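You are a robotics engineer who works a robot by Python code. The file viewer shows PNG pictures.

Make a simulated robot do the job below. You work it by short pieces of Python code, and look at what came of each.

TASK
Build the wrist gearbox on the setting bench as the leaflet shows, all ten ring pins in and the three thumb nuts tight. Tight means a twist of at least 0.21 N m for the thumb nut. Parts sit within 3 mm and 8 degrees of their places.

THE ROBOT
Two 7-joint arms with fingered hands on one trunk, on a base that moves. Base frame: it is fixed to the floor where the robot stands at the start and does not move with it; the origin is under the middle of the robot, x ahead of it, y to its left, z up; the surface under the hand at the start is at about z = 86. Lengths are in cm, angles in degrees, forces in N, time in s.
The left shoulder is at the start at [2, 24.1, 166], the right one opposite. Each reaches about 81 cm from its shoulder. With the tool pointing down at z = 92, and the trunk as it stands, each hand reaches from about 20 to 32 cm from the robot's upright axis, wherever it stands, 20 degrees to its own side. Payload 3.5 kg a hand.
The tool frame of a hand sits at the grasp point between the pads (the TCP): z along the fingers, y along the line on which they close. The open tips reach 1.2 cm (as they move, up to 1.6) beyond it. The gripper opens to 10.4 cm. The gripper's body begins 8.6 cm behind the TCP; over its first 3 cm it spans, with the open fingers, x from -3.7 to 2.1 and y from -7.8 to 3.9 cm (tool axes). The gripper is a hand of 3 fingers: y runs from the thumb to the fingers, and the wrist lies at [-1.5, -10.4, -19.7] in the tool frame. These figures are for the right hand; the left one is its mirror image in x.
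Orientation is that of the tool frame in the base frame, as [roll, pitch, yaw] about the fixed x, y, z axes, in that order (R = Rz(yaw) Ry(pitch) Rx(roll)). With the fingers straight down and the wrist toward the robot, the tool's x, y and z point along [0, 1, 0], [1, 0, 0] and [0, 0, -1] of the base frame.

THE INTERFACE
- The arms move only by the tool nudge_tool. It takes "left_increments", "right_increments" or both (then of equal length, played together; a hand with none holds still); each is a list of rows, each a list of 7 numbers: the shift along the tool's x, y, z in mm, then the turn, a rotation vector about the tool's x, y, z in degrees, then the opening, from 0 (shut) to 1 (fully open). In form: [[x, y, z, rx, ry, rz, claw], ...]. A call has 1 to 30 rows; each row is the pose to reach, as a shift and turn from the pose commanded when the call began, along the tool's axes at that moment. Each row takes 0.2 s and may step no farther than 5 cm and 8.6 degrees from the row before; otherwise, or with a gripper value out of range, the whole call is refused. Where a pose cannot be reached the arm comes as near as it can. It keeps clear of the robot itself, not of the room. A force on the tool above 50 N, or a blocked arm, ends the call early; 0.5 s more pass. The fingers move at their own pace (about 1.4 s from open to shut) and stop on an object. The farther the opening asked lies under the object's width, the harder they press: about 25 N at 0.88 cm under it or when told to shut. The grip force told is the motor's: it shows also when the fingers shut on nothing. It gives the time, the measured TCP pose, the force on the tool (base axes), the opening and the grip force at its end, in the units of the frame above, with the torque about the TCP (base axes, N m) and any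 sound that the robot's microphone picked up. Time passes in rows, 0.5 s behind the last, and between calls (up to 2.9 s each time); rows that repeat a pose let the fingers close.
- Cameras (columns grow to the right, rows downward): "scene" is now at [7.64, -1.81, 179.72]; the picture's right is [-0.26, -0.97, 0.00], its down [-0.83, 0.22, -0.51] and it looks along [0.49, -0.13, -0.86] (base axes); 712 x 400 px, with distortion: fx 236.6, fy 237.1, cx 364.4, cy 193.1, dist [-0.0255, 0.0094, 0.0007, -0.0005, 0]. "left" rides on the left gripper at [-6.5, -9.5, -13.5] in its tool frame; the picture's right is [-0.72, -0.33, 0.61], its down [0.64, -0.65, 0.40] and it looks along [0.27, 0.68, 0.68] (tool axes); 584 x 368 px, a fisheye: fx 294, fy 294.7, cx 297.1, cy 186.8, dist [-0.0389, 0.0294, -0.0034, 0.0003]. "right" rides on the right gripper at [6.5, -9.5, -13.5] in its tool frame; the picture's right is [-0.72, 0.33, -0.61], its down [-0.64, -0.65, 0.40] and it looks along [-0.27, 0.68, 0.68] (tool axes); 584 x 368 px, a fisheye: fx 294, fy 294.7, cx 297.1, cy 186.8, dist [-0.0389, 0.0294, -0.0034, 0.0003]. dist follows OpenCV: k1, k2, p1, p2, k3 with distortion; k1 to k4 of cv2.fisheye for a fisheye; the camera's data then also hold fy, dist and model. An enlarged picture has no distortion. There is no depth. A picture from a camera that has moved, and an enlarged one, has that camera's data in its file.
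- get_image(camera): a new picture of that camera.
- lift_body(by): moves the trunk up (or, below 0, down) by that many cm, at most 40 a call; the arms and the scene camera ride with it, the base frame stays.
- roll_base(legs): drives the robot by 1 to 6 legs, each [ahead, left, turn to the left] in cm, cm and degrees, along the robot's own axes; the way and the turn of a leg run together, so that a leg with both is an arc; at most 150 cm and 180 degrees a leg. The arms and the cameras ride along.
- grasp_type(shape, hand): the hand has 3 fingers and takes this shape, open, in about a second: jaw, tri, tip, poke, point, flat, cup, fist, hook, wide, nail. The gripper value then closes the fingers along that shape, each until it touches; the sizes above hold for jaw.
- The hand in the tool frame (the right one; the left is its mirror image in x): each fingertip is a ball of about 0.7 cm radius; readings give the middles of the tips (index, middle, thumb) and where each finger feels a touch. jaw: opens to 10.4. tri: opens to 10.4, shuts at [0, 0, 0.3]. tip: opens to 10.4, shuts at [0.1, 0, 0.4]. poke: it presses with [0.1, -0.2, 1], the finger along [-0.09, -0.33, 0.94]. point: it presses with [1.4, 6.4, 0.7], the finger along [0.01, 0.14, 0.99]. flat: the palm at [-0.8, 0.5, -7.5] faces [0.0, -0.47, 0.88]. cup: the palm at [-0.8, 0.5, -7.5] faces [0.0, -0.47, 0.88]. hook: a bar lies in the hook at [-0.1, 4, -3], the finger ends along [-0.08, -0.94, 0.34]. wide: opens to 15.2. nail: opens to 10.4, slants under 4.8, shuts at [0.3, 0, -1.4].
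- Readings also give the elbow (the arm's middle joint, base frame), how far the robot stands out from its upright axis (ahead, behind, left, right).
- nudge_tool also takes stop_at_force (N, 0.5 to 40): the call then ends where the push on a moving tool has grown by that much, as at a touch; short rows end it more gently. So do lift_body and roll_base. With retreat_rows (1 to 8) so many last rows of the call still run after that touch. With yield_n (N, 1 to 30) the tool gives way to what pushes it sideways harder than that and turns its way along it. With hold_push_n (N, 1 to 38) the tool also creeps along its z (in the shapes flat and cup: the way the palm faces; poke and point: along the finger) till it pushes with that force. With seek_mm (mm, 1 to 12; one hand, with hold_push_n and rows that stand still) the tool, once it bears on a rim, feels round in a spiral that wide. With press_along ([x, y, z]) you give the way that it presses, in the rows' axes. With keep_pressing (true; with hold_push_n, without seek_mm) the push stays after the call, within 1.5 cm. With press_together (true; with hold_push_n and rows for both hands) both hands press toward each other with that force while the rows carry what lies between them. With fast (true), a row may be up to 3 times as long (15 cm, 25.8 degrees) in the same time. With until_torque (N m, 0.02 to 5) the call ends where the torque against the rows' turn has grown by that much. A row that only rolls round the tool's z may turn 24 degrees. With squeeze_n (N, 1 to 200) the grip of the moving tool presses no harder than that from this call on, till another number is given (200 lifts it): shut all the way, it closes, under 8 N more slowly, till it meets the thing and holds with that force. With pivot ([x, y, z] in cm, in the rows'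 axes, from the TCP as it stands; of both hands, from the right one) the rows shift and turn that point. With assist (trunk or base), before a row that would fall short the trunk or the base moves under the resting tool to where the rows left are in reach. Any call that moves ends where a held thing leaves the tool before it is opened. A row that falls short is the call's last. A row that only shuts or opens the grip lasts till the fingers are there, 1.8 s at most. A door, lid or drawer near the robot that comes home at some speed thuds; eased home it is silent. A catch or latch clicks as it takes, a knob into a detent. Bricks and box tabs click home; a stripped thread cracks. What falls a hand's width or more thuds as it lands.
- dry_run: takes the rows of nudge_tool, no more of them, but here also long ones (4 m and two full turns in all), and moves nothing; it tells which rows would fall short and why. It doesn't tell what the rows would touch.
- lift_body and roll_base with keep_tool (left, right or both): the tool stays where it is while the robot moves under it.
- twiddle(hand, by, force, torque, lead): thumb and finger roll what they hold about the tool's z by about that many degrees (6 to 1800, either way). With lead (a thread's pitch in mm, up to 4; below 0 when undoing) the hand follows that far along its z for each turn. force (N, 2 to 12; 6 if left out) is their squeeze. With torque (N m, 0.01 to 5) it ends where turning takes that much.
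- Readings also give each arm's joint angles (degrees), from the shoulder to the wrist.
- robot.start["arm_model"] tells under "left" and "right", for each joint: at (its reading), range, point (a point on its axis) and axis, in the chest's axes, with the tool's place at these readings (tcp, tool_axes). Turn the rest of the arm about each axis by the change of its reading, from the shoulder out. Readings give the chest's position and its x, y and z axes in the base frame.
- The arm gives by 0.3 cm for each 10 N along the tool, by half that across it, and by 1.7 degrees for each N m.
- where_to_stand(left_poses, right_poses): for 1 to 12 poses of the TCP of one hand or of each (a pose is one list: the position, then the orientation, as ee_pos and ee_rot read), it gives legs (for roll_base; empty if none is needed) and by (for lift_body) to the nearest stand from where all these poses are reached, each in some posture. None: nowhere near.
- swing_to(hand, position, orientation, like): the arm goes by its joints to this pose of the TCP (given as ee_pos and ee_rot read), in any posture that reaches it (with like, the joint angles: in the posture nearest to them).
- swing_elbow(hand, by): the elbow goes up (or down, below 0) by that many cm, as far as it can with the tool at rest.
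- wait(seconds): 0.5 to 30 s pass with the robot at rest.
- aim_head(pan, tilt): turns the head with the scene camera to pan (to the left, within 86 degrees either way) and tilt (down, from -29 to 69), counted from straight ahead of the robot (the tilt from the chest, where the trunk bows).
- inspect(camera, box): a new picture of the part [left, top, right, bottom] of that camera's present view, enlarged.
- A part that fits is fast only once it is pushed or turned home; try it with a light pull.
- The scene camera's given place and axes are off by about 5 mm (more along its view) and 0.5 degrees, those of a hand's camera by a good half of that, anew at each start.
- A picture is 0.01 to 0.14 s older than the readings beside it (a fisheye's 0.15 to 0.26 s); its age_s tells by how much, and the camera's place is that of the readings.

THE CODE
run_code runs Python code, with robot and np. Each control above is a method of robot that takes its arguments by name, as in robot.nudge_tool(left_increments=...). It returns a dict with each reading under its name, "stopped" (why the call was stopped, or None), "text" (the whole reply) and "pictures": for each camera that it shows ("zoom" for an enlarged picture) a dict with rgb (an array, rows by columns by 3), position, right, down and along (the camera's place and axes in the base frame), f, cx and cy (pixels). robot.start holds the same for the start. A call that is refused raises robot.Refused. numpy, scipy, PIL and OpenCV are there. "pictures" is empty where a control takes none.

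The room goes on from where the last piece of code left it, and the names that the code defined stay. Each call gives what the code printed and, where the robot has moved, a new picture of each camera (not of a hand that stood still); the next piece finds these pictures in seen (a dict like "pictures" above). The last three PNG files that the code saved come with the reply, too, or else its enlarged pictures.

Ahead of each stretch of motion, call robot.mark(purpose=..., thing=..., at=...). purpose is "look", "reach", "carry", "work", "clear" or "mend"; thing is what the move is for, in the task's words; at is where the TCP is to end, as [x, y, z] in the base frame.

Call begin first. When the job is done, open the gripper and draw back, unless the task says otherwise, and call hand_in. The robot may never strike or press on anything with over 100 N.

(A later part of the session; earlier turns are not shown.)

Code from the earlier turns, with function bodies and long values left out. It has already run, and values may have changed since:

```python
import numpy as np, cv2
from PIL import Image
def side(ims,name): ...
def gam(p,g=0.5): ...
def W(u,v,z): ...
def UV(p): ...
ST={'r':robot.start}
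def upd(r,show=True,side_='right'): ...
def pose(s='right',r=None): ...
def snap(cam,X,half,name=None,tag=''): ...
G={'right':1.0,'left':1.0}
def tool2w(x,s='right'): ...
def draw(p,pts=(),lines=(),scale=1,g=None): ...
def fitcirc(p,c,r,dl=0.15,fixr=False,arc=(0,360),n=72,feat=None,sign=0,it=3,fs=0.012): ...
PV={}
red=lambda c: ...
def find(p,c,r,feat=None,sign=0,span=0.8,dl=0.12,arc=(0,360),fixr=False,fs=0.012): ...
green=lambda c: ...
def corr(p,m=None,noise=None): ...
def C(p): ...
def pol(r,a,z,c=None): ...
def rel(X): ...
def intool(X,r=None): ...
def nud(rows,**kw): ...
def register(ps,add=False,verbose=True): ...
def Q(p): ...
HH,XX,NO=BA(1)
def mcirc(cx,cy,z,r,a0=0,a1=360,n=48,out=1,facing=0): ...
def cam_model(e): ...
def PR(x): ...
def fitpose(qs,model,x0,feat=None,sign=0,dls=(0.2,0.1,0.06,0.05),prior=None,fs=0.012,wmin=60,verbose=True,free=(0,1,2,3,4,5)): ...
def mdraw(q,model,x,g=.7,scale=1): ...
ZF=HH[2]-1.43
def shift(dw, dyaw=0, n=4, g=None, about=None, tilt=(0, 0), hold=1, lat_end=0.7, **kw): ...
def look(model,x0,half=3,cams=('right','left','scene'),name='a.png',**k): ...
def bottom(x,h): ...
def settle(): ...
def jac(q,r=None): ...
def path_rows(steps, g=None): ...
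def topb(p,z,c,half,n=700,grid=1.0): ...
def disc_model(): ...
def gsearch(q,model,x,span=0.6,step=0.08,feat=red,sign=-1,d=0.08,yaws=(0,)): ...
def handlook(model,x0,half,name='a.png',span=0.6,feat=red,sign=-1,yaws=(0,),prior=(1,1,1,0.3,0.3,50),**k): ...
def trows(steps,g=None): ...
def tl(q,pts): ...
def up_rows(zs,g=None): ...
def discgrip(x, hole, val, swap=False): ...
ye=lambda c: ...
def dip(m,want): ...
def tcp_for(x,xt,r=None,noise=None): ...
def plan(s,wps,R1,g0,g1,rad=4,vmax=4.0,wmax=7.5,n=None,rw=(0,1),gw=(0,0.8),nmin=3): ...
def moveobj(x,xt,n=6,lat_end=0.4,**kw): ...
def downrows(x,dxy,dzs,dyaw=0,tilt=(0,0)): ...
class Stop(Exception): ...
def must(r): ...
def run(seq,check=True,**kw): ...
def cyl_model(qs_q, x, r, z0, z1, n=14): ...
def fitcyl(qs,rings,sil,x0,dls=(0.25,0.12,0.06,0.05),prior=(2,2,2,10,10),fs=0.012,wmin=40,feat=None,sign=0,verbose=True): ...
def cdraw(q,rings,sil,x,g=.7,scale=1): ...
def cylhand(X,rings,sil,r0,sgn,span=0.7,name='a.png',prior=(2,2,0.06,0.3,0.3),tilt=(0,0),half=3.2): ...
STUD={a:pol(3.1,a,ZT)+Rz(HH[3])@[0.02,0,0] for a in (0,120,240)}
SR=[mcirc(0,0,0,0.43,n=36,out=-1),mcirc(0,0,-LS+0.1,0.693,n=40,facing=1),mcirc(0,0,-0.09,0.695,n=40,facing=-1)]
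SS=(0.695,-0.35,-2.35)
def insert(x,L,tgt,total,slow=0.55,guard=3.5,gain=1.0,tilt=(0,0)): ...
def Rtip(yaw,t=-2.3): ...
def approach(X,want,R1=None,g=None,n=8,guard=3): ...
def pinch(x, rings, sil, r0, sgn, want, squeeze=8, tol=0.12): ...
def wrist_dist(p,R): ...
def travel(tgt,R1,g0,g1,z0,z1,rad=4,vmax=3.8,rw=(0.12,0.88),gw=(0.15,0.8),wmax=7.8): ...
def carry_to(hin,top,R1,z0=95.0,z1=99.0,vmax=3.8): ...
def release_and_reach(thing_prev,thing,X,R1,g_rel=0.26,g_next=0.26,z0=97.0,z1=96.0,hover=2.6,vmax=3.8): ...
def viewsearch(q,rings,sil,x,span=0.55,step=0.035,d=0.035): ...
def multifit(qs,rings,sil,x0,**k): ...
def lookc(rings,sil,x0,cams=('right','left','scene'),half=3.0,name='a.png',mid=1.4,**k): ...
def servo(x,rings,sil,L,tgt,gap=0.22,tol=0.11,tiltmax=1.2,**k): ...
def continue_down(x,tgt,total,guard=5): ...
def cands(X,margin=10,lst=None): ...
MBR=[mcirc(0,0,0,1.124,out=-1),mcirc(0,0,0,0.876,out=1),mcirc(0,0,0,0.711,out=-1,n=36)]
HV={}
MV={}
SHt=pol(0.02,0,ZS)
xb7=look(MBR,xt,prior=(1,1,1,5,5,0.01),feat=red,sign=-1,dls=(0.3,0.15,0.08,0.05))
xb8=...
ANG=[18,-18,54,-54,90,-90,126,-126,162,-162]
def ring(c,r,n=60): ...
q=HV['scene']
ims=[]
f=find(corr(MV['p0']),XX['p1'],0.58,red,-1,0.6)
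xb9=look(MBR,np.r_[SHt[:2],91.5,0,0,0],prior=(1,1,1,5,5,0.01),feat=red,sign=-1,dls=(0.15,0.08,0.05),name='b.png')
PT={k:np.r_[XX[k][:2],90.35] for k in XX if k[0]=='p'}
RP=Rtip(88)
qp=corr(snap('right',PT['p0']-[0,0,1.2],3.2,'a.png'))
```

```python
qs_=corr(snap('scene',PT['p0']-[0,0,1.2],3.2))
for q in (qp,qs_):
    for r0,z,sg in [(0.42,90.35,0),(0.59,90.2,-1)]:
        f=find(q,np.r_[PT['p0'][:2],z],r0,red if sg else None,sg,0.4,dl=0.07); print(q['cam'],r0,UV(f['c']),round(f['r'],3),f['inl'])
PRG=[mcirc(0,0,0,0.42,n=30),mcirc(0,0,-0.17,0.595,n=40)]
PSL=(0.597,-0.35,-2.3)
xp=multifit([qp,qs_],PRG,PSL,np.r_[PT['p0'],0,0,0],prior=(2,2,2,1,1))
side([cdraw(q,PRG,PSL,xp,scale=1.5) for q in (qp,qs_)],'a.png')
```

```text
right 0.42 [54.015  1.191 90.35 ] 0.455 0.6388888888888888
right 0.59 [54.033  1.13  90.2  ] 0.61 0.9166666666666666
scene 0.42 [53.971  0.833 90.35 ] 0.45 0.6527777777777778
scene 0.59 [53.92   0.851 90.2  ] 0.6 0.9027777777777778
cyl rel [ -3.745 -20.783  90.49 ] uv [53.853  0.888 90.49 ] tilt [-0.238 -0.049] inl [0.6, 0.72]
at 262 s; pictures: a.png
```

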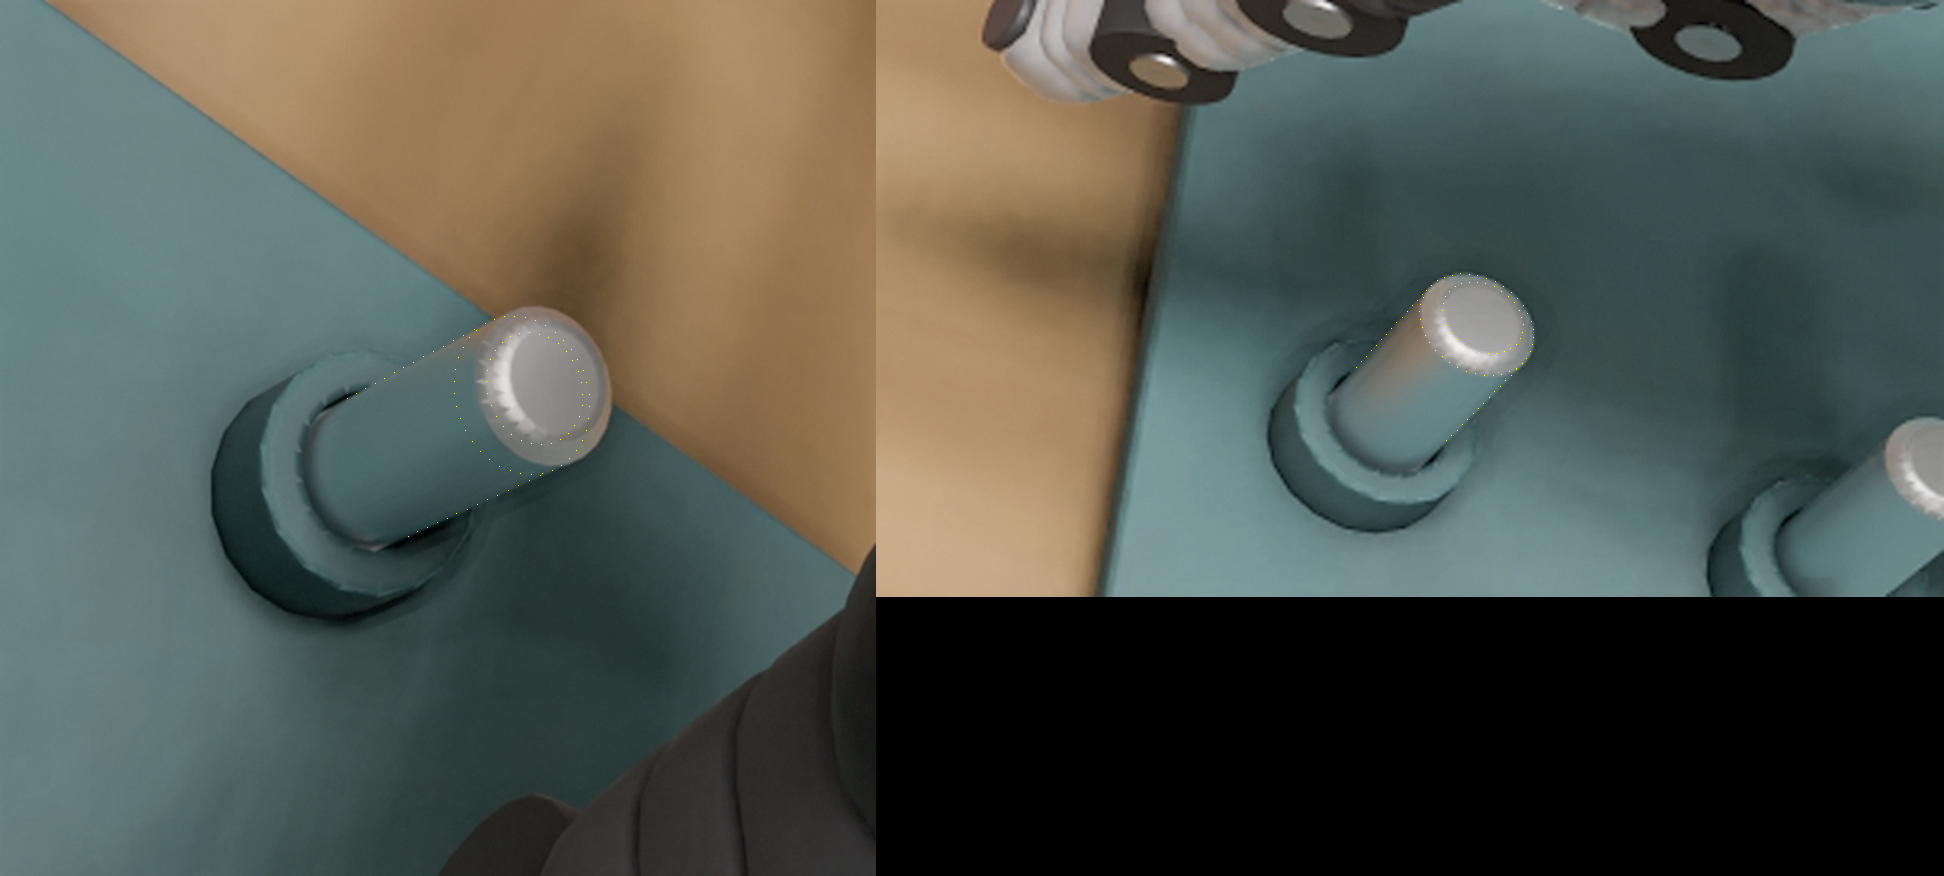

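```python
def azim(q,X): d=q['position']-X; return np.degrees(np.arctan2(d[1],d[0]))
def pinheight(q,X,zm=86.85):
    a=azim(q,X); ft=find(q,np.r_[X[:2],90.2],0.6,red,-1,0.5,dl=0.07)
    fb=find(q,np.r_[X[:2],zm],1.0,green,1,0.5,dl=0.08,arc=(a-80,a+80))
    fb2=fitcirc(q,fb['c'],1.0,dl=0.06,fixr=True,arc=(a-80,a+80),feat=green,sign=1)
    d=ft['c']-q['position']; t=(fb2['c']-q['position'])[:2]@d[:2]/(d[:2]@d[:2]); top=q['position']+t*d
    print(q['cam'],'collar',UV(fb2['c']),'r free %.3f'%fb['r'],'inl %.2f'%fb2['inl'],'chamfer',UV(top),'r %.3f'%(ft['r']*t))
    return ft,fb2
o=[pinheight(q,PT['p0']) for q in (qp,qs_)]
for k in ('p1','p3','p5','p7','p8','p9'):
    try: pinheight(C(PV[k]),PT[k])
    except Exception as e: print(k,e)
pinheight(corr(MV['p2']),PT['p2']); pinheight(corr(MV['p0']),PT['p0'])
side([draw(q,lines=[a['E'],b['E']],g=.7,scale=1.5) for q,(a,b) in zip((qp,qs_),o)],'a.png')
```

```text
right collar [53.974  1.038 86.85 ] r free 1.008 inl 0.93 chamfer [53.969  1.042 90.349] r 0.604
scene collar [53.865  0.879 86.85 ] r free 0.987 inl 1.00 chamfer [53.866  0.879 90.291] r 0.599
right collar [53.85  -4.047 86.85 ] r free 0.999 inl 0.96 chamfer [53.846 -4.045 90.291] r 0.601
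right collar [ 53.859 -13.733  86.85 ] r free 0.993 inl 0.96 chamfer [ 53.855 -13.73   90.292] r 0.605
right collar [ 53.868 -23.417  86.85 ] r free 0.991 inl 0.99 chamfer [ 53.867 -23.416  90.28 ] r 0.597
right collar [ 53.879 -33.102  86.85 ] r free 0.996 inl 0.96 chamfer [ 53.878 -33.103  90.274] r 0.592
right collar [ 53.88  -37.937  86.85 ] r free 0.997 inl 0.97 chamfer [ 53.88  -37.936  90.281] r 0.597
right collar [ 47.577 -18.58   86.85 ] r free 0.995 inl 0.85 chamfer [ 47.571 -18.575  90.268] r 0.593
scene collar [53.86  -8.825 86.85 ] r free 0.992 inl 1.00 chamfer [53.864 -8.821 90.294] r 0.596
scene collar [53.856  0.868 86.85 ] r free 0.991 inl 1.00 chamfer [53.858  0.873 90.291] r 0.591
at 262 s; pictures: a.png
```

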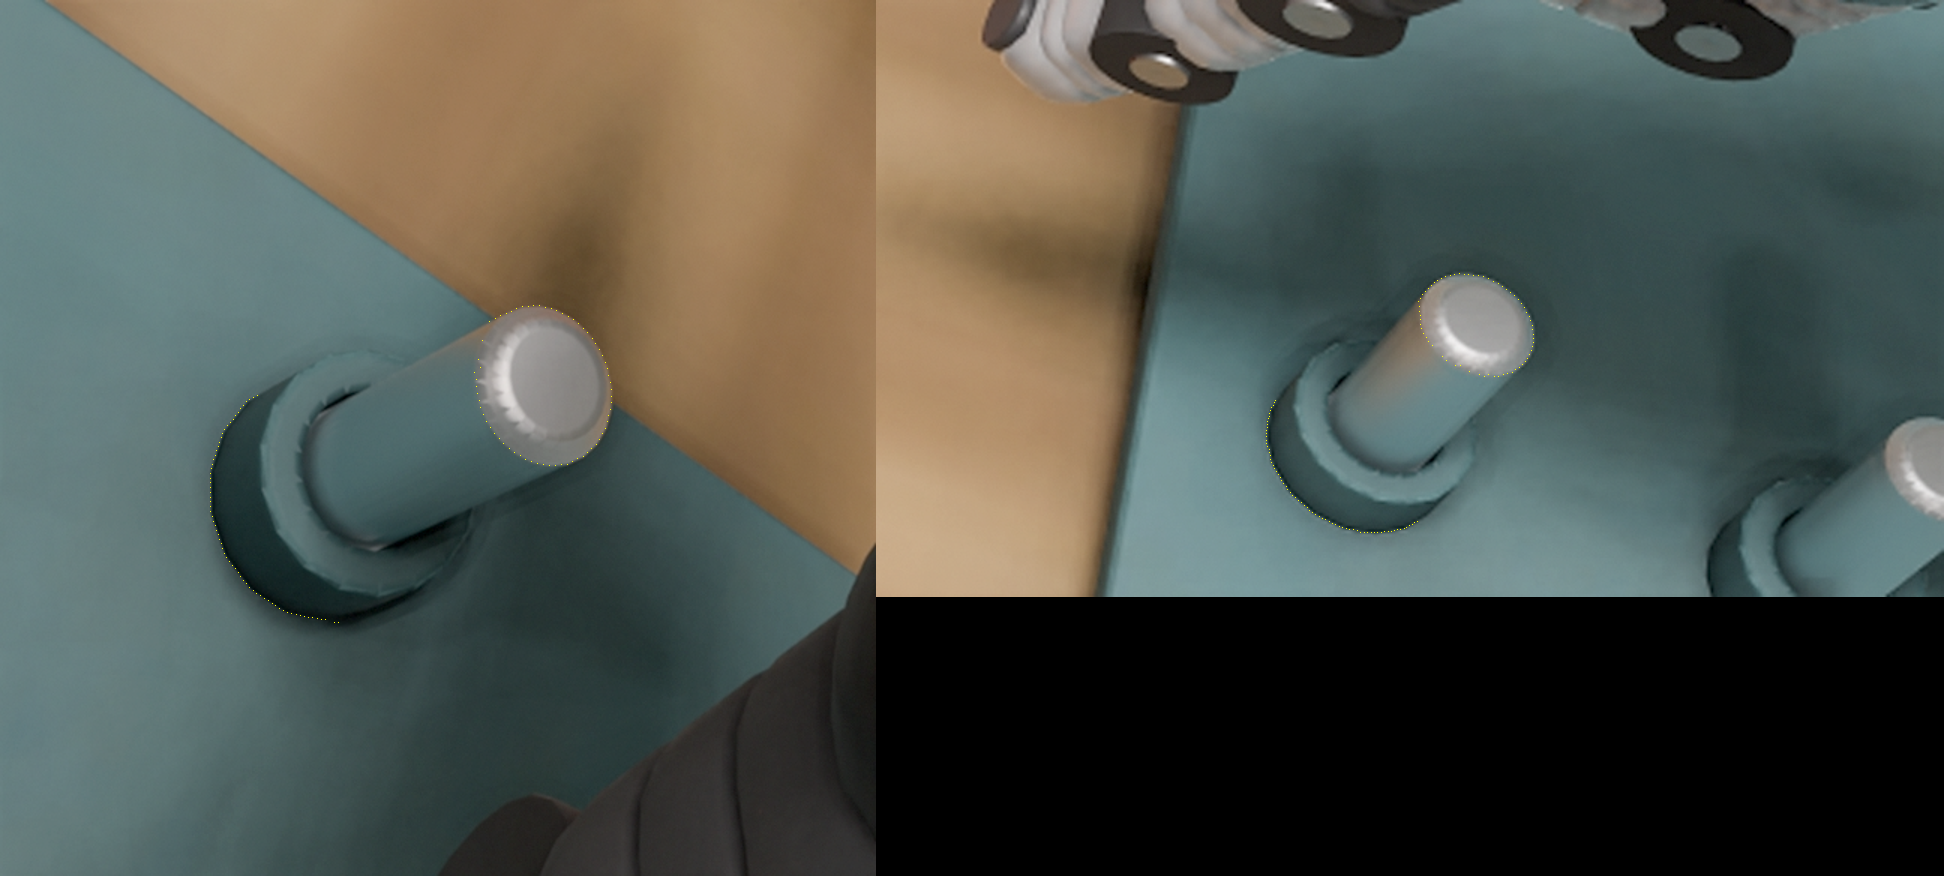

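```python
LP=3.6; ZP=90.45
PT={'p%d'%i:W(53.86,0.86-4.85*i,ZP) for i in range(9)}; PT['p9']=W(47.57,-18.56,ZP)
PRG=[mcirc(0,0,0,0.44,n=24),mcirc(0,0,-0.16,0.598,n=48)]
PRB=PRG+[mcirc(0,0,-3.44,0.598,n=40,facing=1)]
PSL=(0.599,-0.4,-3.2)
def pinlook(X,name='a.png',span=0.7):
    q=corr(snap('right',np.array(X)-[0,0,1.6],3.2)); a=azim(q,X)
    ft=find(q,np.r_[X[:2],90.29],0.6,red,-1,span,dl=0.07)
    c0=np.r_[ft['c'][:2],86.85]
    fb=find(q,c0,1.0,green,1,0.25,dl=0.07,arc=(a-80,a+80),fixr=True)
    d=ft['c']-q['position']; t=(fb['c']-q['position'])[:2]@d[:2]/(d[:2]@d[:2]); ch=q['position']+t*d
    s1=3.44/(ch[2]-86.85)*t; s2=0.599/ft['r']; 
    w=np.array([1/0.008**2,(fb['inl']>0.6)/0.006**2,(ft['inl']>0.6)/0.012**2]); ss=np.array([1,s1,s2]); w[1:]*=np.abs(ss[1:]-1)<0.035
    s=(w*ss).sum()/w.sum(); top=q['position']+s*d+[0,0,0.16]
    print('  pin uv',UV(top),'scales %.3f %.3f'%(s1,s2),'inl %.2f %.2f'%(ft['inl'],fb['inl']),'in tool',intool(top))
    if name: draw(q,lines=[ft['E'],fb['E']],g=.7).save(name)
    ST['f_inl']=ft['inl']
    return top
WP=np.array([0.06,-0.03,-0.35])
X=pinlook(PT['p0'])
p0,R0_=pose(); tg=X-RP@WP; seq=[]
for i,fz in enumerate([0,0.02,0.06,0.14,0.28,0.48,0.7,0.86,0.96,1.0]):
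    fl=min(1,(i+1)/4); seq.append((np.r_[p0[:2]+(tg-p0)[:2]*fl,p0[2]+(tg-p0)[2]*fz],RP,max(0.25,1-0.2*(i+1))))
must(run(seq,stop_at_force=3)); settle()
X=pinlook(X)
```

```text
pin uv [53.906  0.945 90.669] scales 0.979 0.986 inl 0.90 0.94 in tool [-0.03   0.066  2.295]
t 265.2 stop None | uvz [53.998  1.014 90.6  ] rot [177.5, -0.1, 163.3] yawb 87.90 F [0.2, 0.6, 0.0] T [-0.01, 0.0, 0.05] w 2.47 gf 0.0 tips [[0.05, 1.96, 0.37], [-0.81, -0.37, -4.73], [0.04, -2.13, 0.26]] q [-32.5, 44.3, 21.1, 122.0, 77.3, -63.4, -51.1] elb [ 34. -28. 111.]
  >> right joints allow a turn about the tool's z of: [80.0, -190.0]
  pin uv [54.083  0.885 90.597] scales 0.983 1.084 inl 0.74 0.90 in tool [-0.08  -0.129 -0.003]
at 266 s; pictures: scene, right, a.png
```

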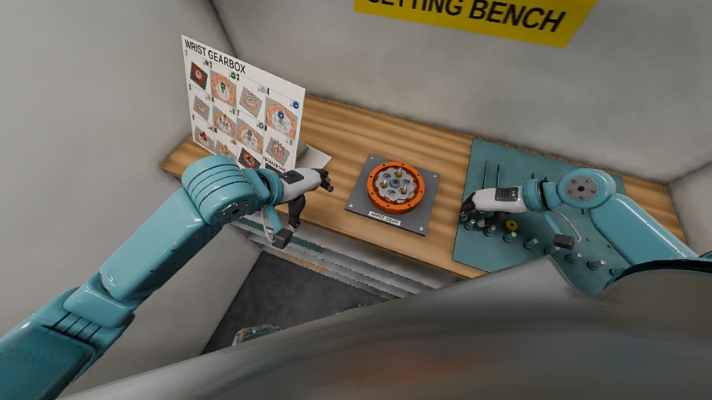

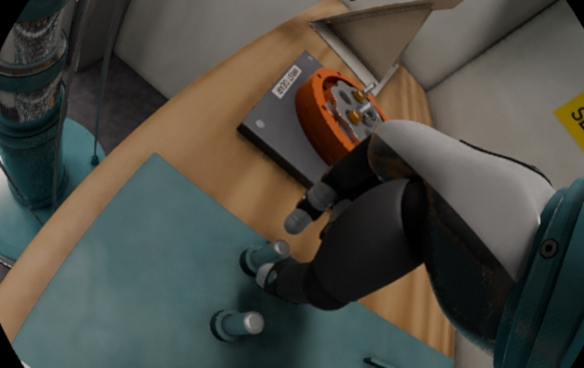

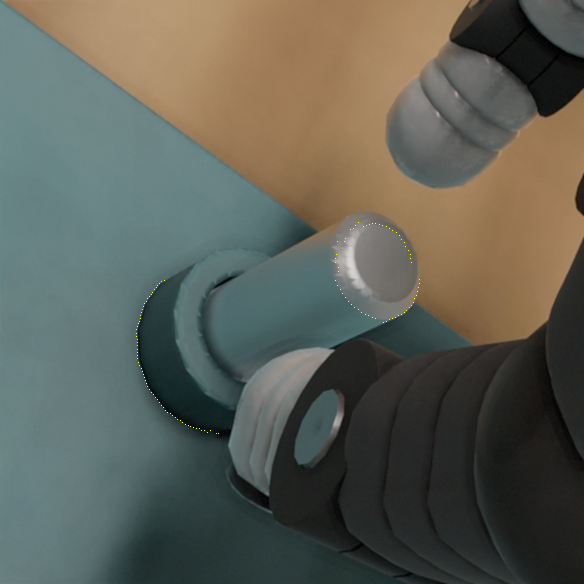

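```python
PRC=PRG+[mcirc(0,0,-3.6,0.997,n=48,facing=1),mcirc(0,0,-2.8,0.997,n=48,facing=1)]
PSC=(0.599,-0.4,-2.2)
def pinlook(X,name='a.png',span=0.7):
    q=corr(snap('right',np.array(X)-[0,0,1.6],3.2))
    x0=np.r_[X,0,0,0]; best=(-1,None)
    for dz in (-0.25,0,0.25):
        v=X-q['position']; xx=np.r_[X+v*dz/v[2],0,0,0]; c,sc=viewsearch(q,PRC,PSC,xx,span=span)
        x=fitcyl([q],PRC,PSC,np.r_[c,0,0,0],prior=(2,2,0.3,0.15,0.15),dls=(0.08,0.05,0.04),verbose=False,wmin=25)
        if ST['inl'][0]>best[0]: best=(ST['inl'][0],x)
    x=best[1]; ST['f_inl']=best[0]
    print('  pin uv',UV(x[:3]),'inl',best[0],'in tool',intool(x[:3]))
    if name: cdraw(q,PRC,PSC,x).save(name)
    return x[:3]
X=pinlook(PT['p0'])
```

```text
pin uv [53.996  0.886 90.677] inl 0.77 in tool [ 0.007 -0.128 -0.083]
at 266 s; pictures: a.png
```

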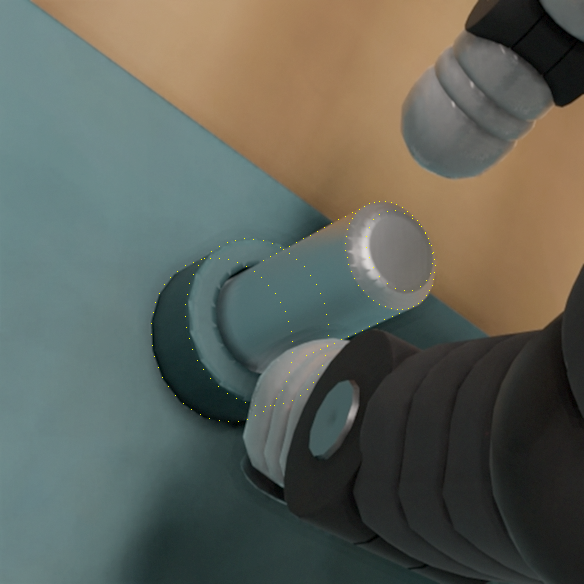

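```python
def pinlook(X,name='a.png',span=0.7):
    q=corr(snap('right',np.array(X)-[0,0,1.6],3.2)); best=(-1,None)
    for dz in (0,0.25,0.5):
        v=X-q['position']; xx=np.r_[X+v*(ZP+dz-X[2])/v[2],0,0,0]; c,sc=viewsearch(q,PRC,PSC,xx,span=span)
        x=fitcyl([q],PRC,PSC,np.r_[c,0,0,0],prior=(2,2,0.3,0.15,0.15),dls=(0.08,0.05,0.04),verbose=False,wmin=25)
        if ST['inl'][0]>best[0]: best=(ST['inl'][0],x)
    x=best[1]; ST['f_inl']=best[0]; v=x[:3]-q['position']; z=0.5*(ZP+x[2]+0.015*v[2]); top=q['position']+v*(z-q['position'][2])/v[2]
    print('  pin uv',UV(top),'mono z %.2f'%x[2],'inl',best[0],'in tool',intool(top))
    if name: cdraw(q,PRC,PSC,x).save(name)
    return top
X=pinlook(PT['p0'],name=None); d=intool(X)-WP
must(nud(trows([d*[1,1,0.4],d*[1,1,0.85],d],0.25),stop_at_force=3)); settle()
X=pinlook(X,name='b.png'); m=intool(X)
if ST['f_inl']<0.55 or np.abs(m-WP).max()>0.25: raise Stop('not centred')
r=must(nud([[0,0,0,0,0,0,0.0]],squeeze_n=8))
if not(r['right_finger_force']>2.5 and r['right_width']>0.4): raise Stop('no grip')
robot.mark(purpose='carry',thing='ring pin 1',at=list(pol(5.6,18,92.0)))
must(nud(up_rows([0.3,0.9,1.7,2.5]))); settle()
q=corr(snap('right',tool2w([0,0,1.4]),3.2)); qs_=corr(snap('scene',tool2w([0,0,1.4]),3.2))
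xp=multifit([q,qs_],PRB,PSL,np.r_[tool2w([0.04,-0.06,-0.2]),0,0,0]); print(intool(xp[:3]))
side([cdraw(a,PRB,PSL,xp,scale=1.2) for a in (q,qs_)],'a.png')
```

```text
pin uv [54.104  1.037 90.466] mono z 90.68 inl 0.78 in tool [-0.096  0.019  0.135]
t 266.5 stop None | uvz [54.219  1.278 90.06 ] rot [177.5, -0.1, 163.3] yawb 87.90 F [0.5, 0.3, 0.1] T [-0.01, 0.02, -0.01] w 2.47 gf 0.1 tips [[0.05, 1.96, 0.37], [-0.81, -0.37, -4.73], [0.04, -2.13, 0.26]] q [-31.9, 44.3, 20.2, 121.1, 77.2, -63.1, -51.6] elb [ 34. -28. 111.]
  >> right joints allow a turn about the tool's z of: [80.0, -180.0]
  pin uv [53.987  1.09  90.475] mono z 90.69 inl 0.8 in tool [ 0.232 -0.191 -0.413]
t 268.3 stop None | uvz [54.228  1.281 90.06 ] rot [177.5, -0.1, 163.3] yawb 87.90 F [1.3, -0.6, -0.1] T [0.0, -0.02, 0.03] w 0.99 gf 6.6 tips [[0.06, 0.98, 0.42], [-0.9, -0.37, -4.78], [-0.02, -1.15, 0.17]] q [-31.9, 44.3, 20.3, 121.1, 77.1, -63.1, -51.6] elb [ 34. -28. 111.]
  >> left_mean force: [0.08, 0.08, 0.05]
  >> right_mean force: [-0.13, -0.02, 0.05]
  >> right_touch: [[0.23, 0.52, 0.31], -, [0.16, -0.59, 0.27]]
  >> right joints allow a turn about the tool's z of: [80.0, -180.0]
t 269.6 stop None | uvz [54.399  1.222 92.47 ] rot [177.5, -0.1, 163.3] yawb 87.90 F [-0.2, 0.9, -0.9] T [0.01, -0.03, 0.02] w 0.86 gf 3.7 tips [[0.06, 0.98, 0.42], [-0.76, -0.28, -5.52], [0.0, -1.21, 0.29]] q [-32.8, 45.7, 23.6, 124.5, 78.5, -65.1, -48.3] elb [ 34. -28. 112.]
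  >> right_touch: [[0.19, 0.51, 0.38], -, [0.17, -0.56, 0.22]]
  >> right joints allow a turn about the tool's z of: [70.0, -190.0]
cyl rel [ -3.63  -20.582  92.682] uv [53.967  1.09  92.682] tilt [-1.001 -0.247] inl [0.48, 0.72]
[ 0.427 -0.138 -0.228]
at 270 s; pictures: scene, right, b.png, a.png
```

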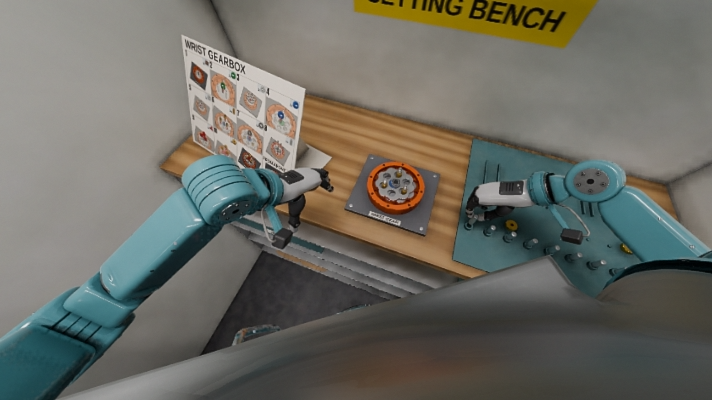

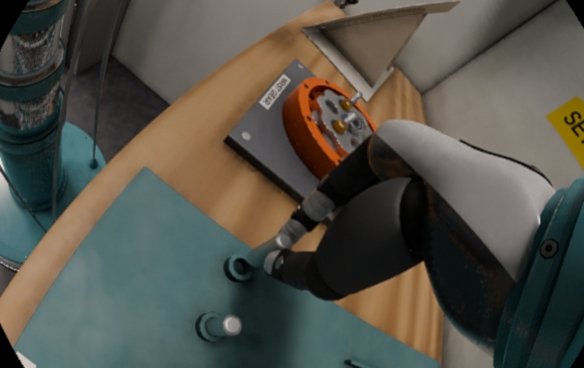

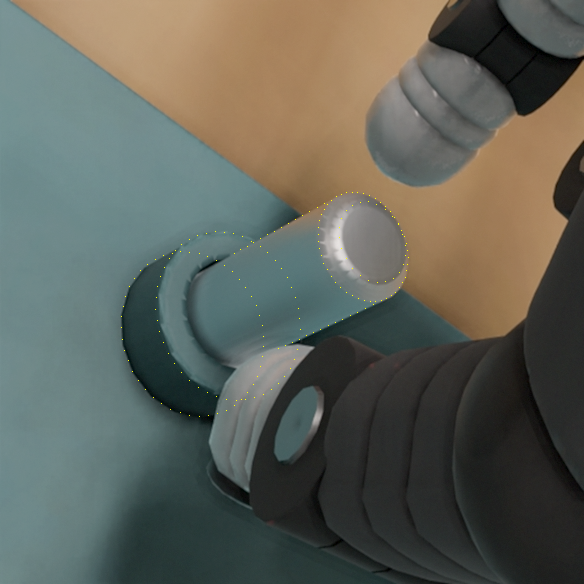

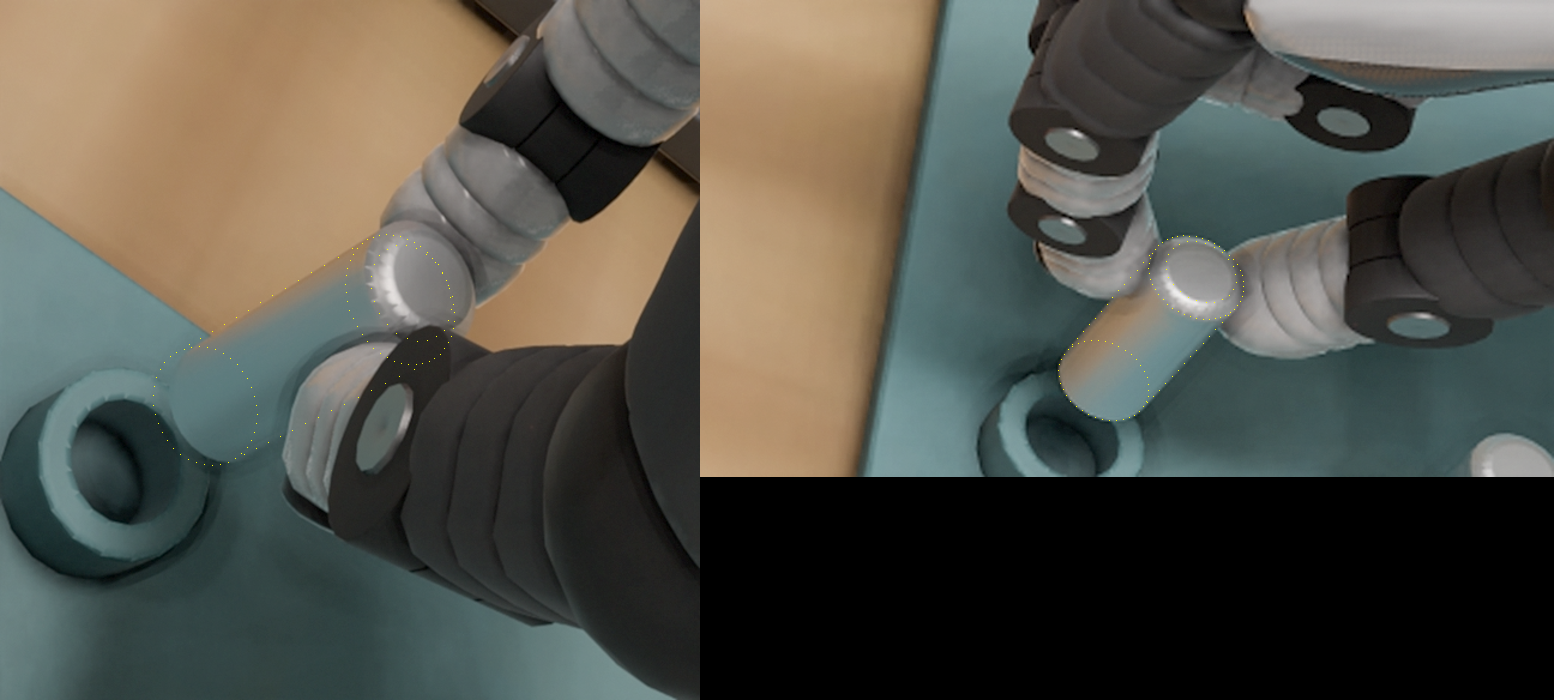

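```python
PSI={18:98,-18:80,54:75,-54:72,90:100,-90:76,126:82,-126:98,162:88,-162:88}
def hole(a,z=90.64): return pol(5.6,a,z)+W(0.02,0,0)
def clear_pin(seq,hin):
    # least gap between the carried pin's foot and studs / rim / standing pins
    pts=[pose()]+[(p,R) for p,R,g in seq]; worst=9
    for (pa,Ra),(pb,Rb) in zip(pts[:-1],pts[1:]):
        for f in np.linspace(0,1,6):
            b=(pa+Ra@hin)*(1-f)+(pb+Rb@hin)*f-[0,0,LP]
            for S,rr in [(s,0.4) for s in STUD.values()]+[(PT[k],0.6) for k in LEFT]:
                worst=min(worst,max(np.linalg.norm((b-S)[:2])-0.6-rr,b[2]-S[2]))
    return worst
LEFT=['p%d'%i for i in range(1,10)]
def carry_pin(a,hin,h=0.95):
    R1=Rtip(PSI[a]); top=hole(a)+[0,0,h+LP]
    for z1,rad in ((97.2,3),(98,3),(99,3),(99.5,2.5),(100,2)):
        seq=travel(top-R1@hin,R1,0,0,95.5,z1,rad=rad); c=clear_pin(seq,hin)
        if c>0.75: break
    print('z1',z1,'gap %.2f'%c,len(seq))
    must(run(seq)); settle()
    return tool2w(hin)
hin=np.array([0.3,-0.06,-0.22])
X=carry_pin(-90,hin)
xp=lookc(PRB,PSL,np.r_[X,0,0,0],mid=1.9,half=3.3)
print(intool(xp[:3]),rel(bottom(xp,LP))[:3]-rel(hole(-90))[:3])
```

```text
z1 97.2 gap 2.30 7
t 272.0 stop None | uvz [57.652 16.144 95.13 ] rot [177.5, 0.0, 151.6] yawb 76.20 F [0.9, 0.5, -1.4] T [-0.02, -0.01, -0.01] w 0.89 gf 3.2 tips [[0.06, 0.98, 0.42], [-0.7, -0.24, -5.76], [-0.01, -1.08, 0.2]] q [4.2, 42.2, -9.4, 123.6, 52.4, -70.1, -11.3] elb [ 43. -19. 107.]
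  >> right_touch: [[0.31, 0.48, 0.42], -, [0.34, -0.51, 0.28]]
  >> right joints allow a turn about the tool's z of: [110.0, -200.0]
cyl rel [-0.265 -5.476 95.455] uv [57.318 16.198 95.455] tilt [-2.647 -0.312] inl [0.48, 0.75, 0.63]
[ 0.354 -0.044 -0.337] [-0.266 -0.042  1.219]
at 272 s; pictures: scene, right, a.png
```

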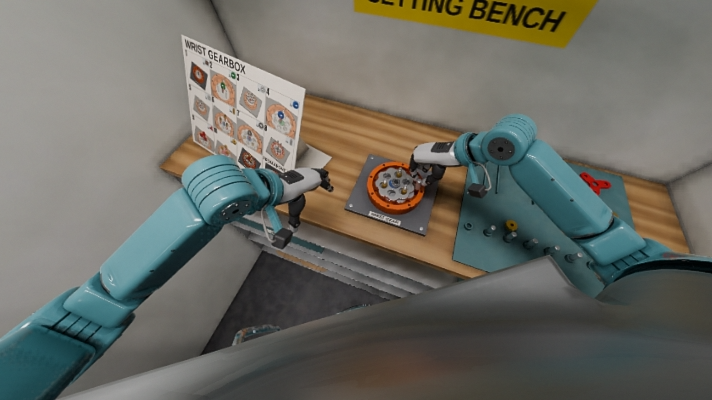

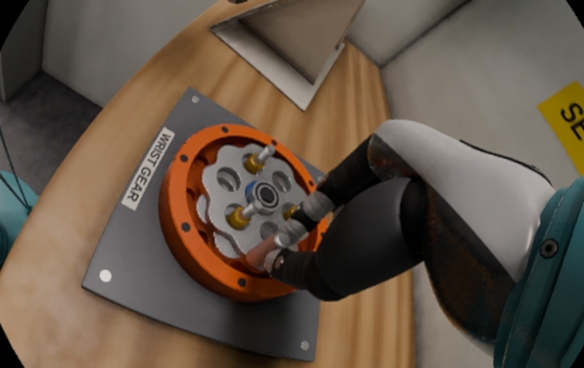

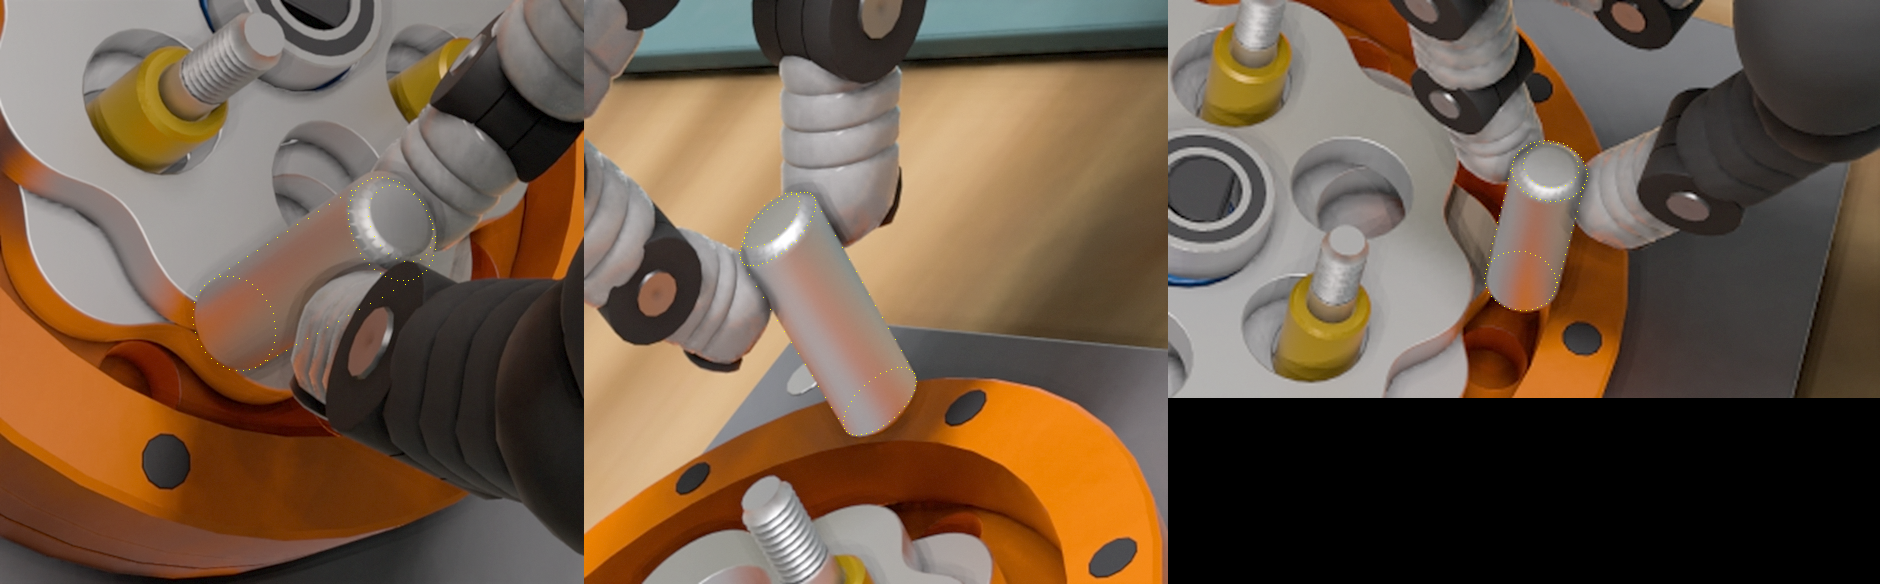

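```python
xp=servo(xp,PRB,PSL,LP,hole(-90),gap=0.2,mid=1.9,half=3.3)
print(intool(xp[:3]),xp[3:],rel(bottom(xp,LP))[:3]-rel(hole(-90))[:3])
```

```text
t 273.6 stop None | uvz [57.967 15.967 94.12 ] rot [175.2, -0.9, 151.7] yawb 76.30 F [0.3, 0.2, -0.3] T [-0.06, -0.01, -0.01] w 0.81 gf 3.2 tips [[0.06, 0.98, 0.42], [-0.79, -0.27, -5.51], [-0.01, -1.08, 0.2]] q [1.5, 42.1, -7.9, 121.7, 54.4, -65.7, -14.6] elb [ 42. -19. 107.]
  >> right_touch: [[0.28, 0.53, 0.37], -, [0.36, -0.62, 0.36]]
  >> right joints allow a turn about the tool's z of: [110.0, -200.0]
cyl rel [-0.085 -5.684 94.451] uv [57.499 15.99  94.451] tilt [-1.036 -0.285] inl [0.62, 0.69, 0.64]
   bottom-target [-0.087 -0.149  0.212]
t 274.8 stop None | uvz [58.038 16.13  94.18 ] rot [175.2, -1.0, 151.7] yawb 76.30 F [-0.2, -0.4, -0.7] T [-0.02, 0.01, 0.0] w 0.81 gf 3.5 tips [[0.06, 0.98, 0.42], [-0.79, -0.27, -5.51], [-0.01, -1.08, 0.2]] q [1.9, 42.0, -8.2, 121.5, 54.2, -65.8, -14.5] elb [ 43. -19. 107.]
  >> right_touch: [[0.22, 0.53, 0.43], -, [0.33, -0.6, 0.28]]
  >> right joints allow a turn about the tool's z of: [110.0, -200.0]
cyl rel [ 0.008 -5.555 94.443] uv [57.591 16.119 94.443] tilt [-0.744  0.047] inl [0.59, 0.69, 0.64]
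   bottom-target [-0.015 -0.002  0.203]
[ 0.418 -0.086 -0.264] [-0.708  0.233  0.   ] [-0.015 -0.002  0.203]
at 275 s; pictures: scene, right, a.png
```

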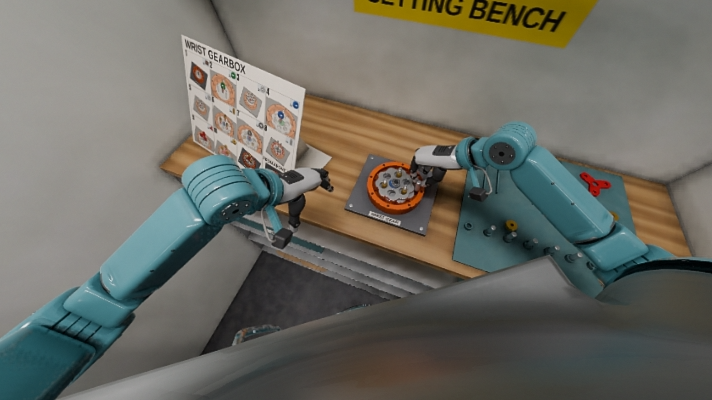

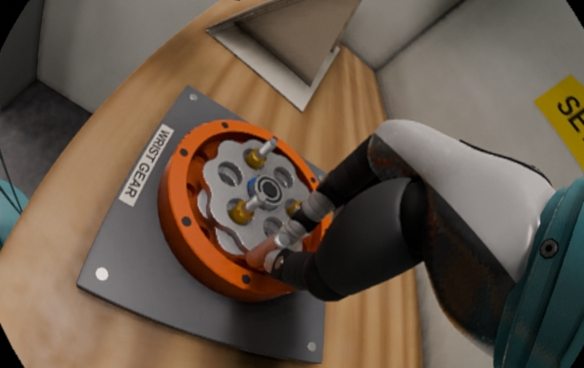

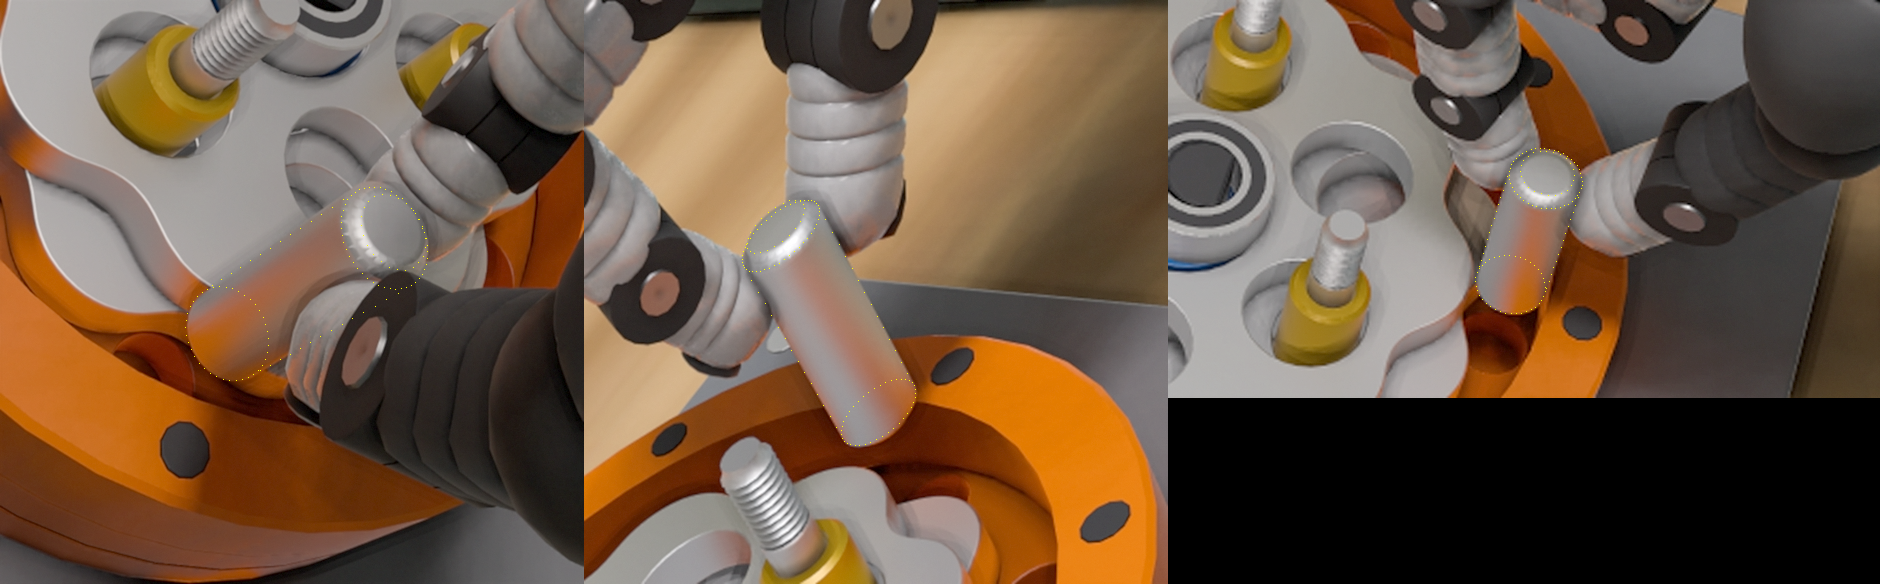

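```python
def pin_in(x,a,top=92.25,guard=3.5):
    total=x[2]-top; zs=[0.04,0.12,0.24,0.38]; z=0.38; st=0.16
    while z<total-1e-6:
        st=min(st+0.07,0.3,max(0.08,(total-z)*0.6)); z=min(total,z+st); zs.append(z)
    z0=pose()[0][2]
    r=nud(downrows(x,0.8*(hole(a)[:2]-0.5*(bottom(x,LP)[:2]+bottom(x,LP/2)[:2])),zs),stop_at_force=guard); settle()
    y=lookc(PRG,(0.599,-0.3,-1.5),np.r_[hole(a)[:2],x[2]-(z0-pose()[0][2]),0,0,0],mid=1.0,half=3.0,prior=(2,2,2,2,2))
    print('   top-hole',(rel(y[:3])-rel(hole(a)))[:3],'in tool',intool(y[:3]))
    return r,y
r,xp2=pin_in(xp,-90)
```

```text
t 278.0 stop None | uvz [58.231 16.026 92.   ] rot [175.1, -1.0, 151.6] yawb 76.20 F [-0.2, 0.4, -0.4] T [0.02, 0.02, 0.01] w 0.81 gf 4.3 tips [[0.06, 0.98, 0.42], [-0.79, -0.27, -5.51], [-0.01, -1.08, 0.2]] q [0.6, 41.0, -9.2, 118.5, 53.5, -62.7, -17.1] elb [ 42. -19. 107.]
  >> right_touch: [[0.29, 0.45, 0.3], -, [0.31, -0.58, 0.34]]
  >> right joints allow a turn about the tool's z of: [90.0, -190.0]
cyl rel [ 0.139 -5.649 92.336] uv [57.723 16.025 92.336] tilt [0.244 2.654] inl [0.53, 0.68, 0.62]
   top-hole [ 0.119 -0.049  1.696] in tool [ 0.509 -0.076 -0.334]
at 279 s; pictures: scene, right, a.png
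```

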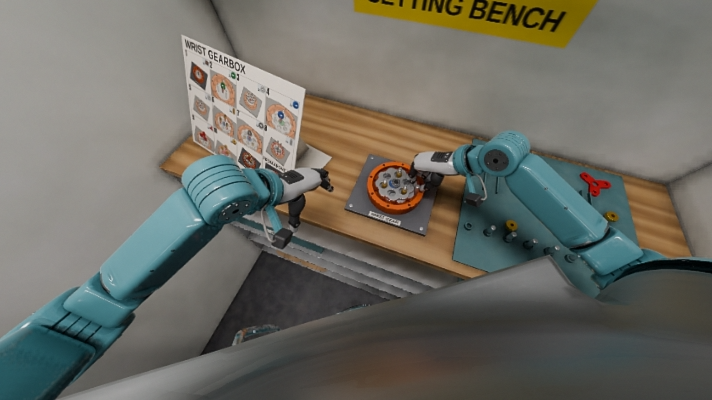

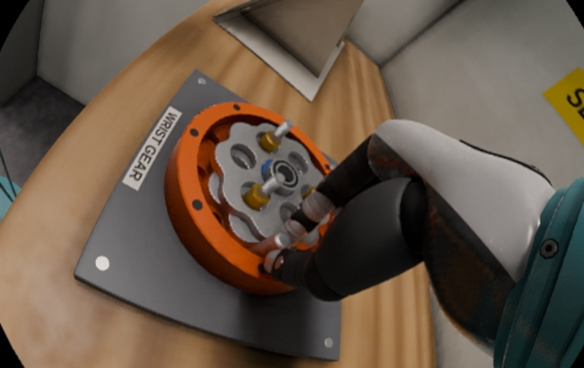

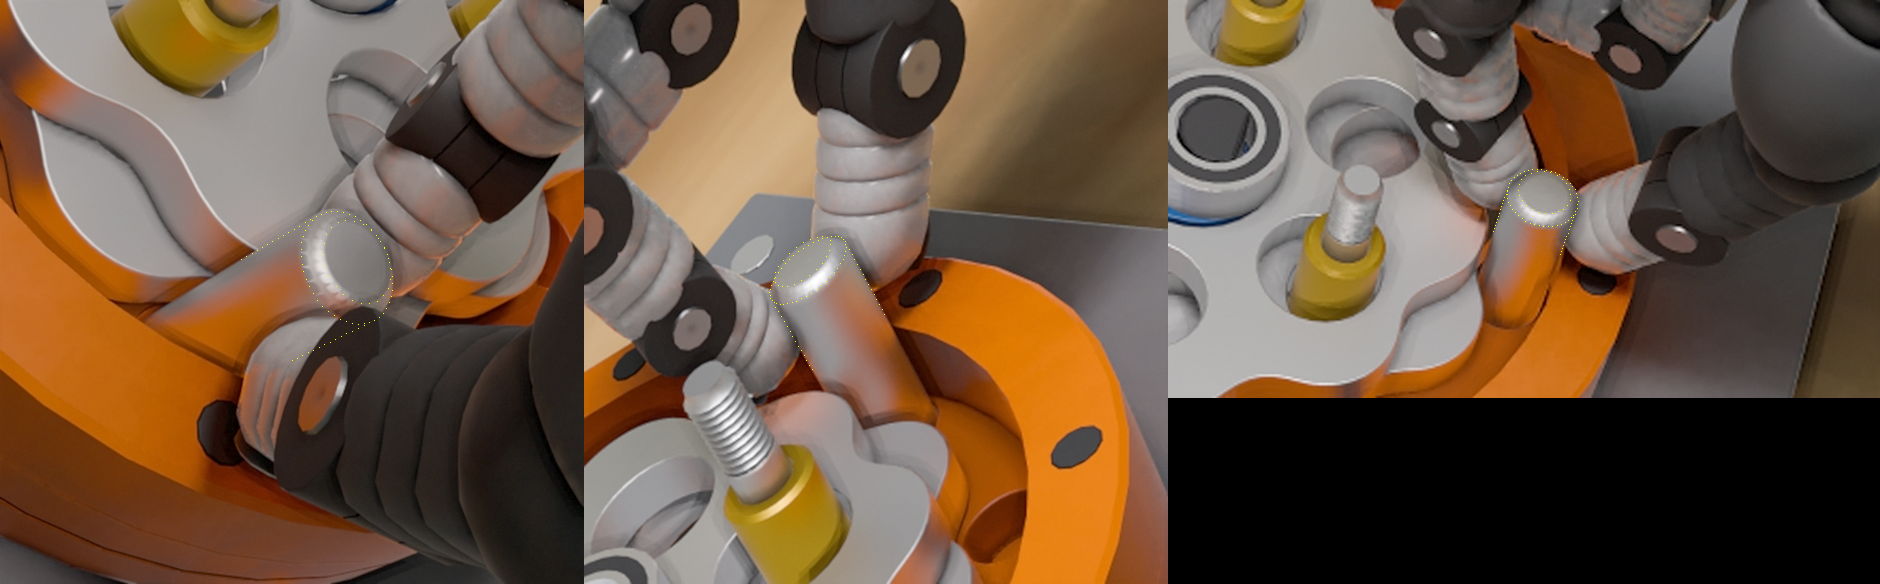

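```python
robot.mark(purpose='clear',thing='ring pin 1',at=list(pose()[0]+[0,0,4]))
r=nud([[0,0,0,0,0,0,0.25]])
qs=[]
for c in ('right','left','scene'):
    register(snap(c,pol(0,0,HH[2]),8.5),verbose=False); qs.append(Q(snap(c,hole(-90,91),3)))
best=max([(viewsearch(q,PRG,None,np.r_[hole(-90,z),0,0,0],span=0.04)[1],z,q['cam']) for q in qs[1:] for z in np.arange(90,92.6,0.05)]); print(best)
side([cdraw(q,PRG,(0.6,-0.3,-0.5),np.r_[hole(-90,best[1]),0,0,0]) for q in qs],'a.png')
```

```text
t 280.0 stop None | uvz [58.245 16.009 92.01 ] rot [175.2, -1.1, 151.7] yawb 76.30 F [-0.3, 0.1, 0.4] T [0.03, -0.01, 0.02] w 2.46 gf 0.0 tips [[0.0, 2.04, 0.39], [-0.87, -0.43, -4.74], [-0.01, -2.11, 0.34]] q [0.6, 41.1, -9.2, 118.5, 53.6, -62.7, -17.1] elb [ 42. -19. 107.]
  >> left_mean force: [0.0, -0.08, -0.08]
  >> right_mean force: [-0.05, 0.04, 0.08]
  >> right joints allow a turn about the tool's z of: [90.0, -190.0]
(np.float64(11.99517186583658), np.float64(92.04999999999988), 'scene')
at 280 s; pictures: scene, right, a.png
```

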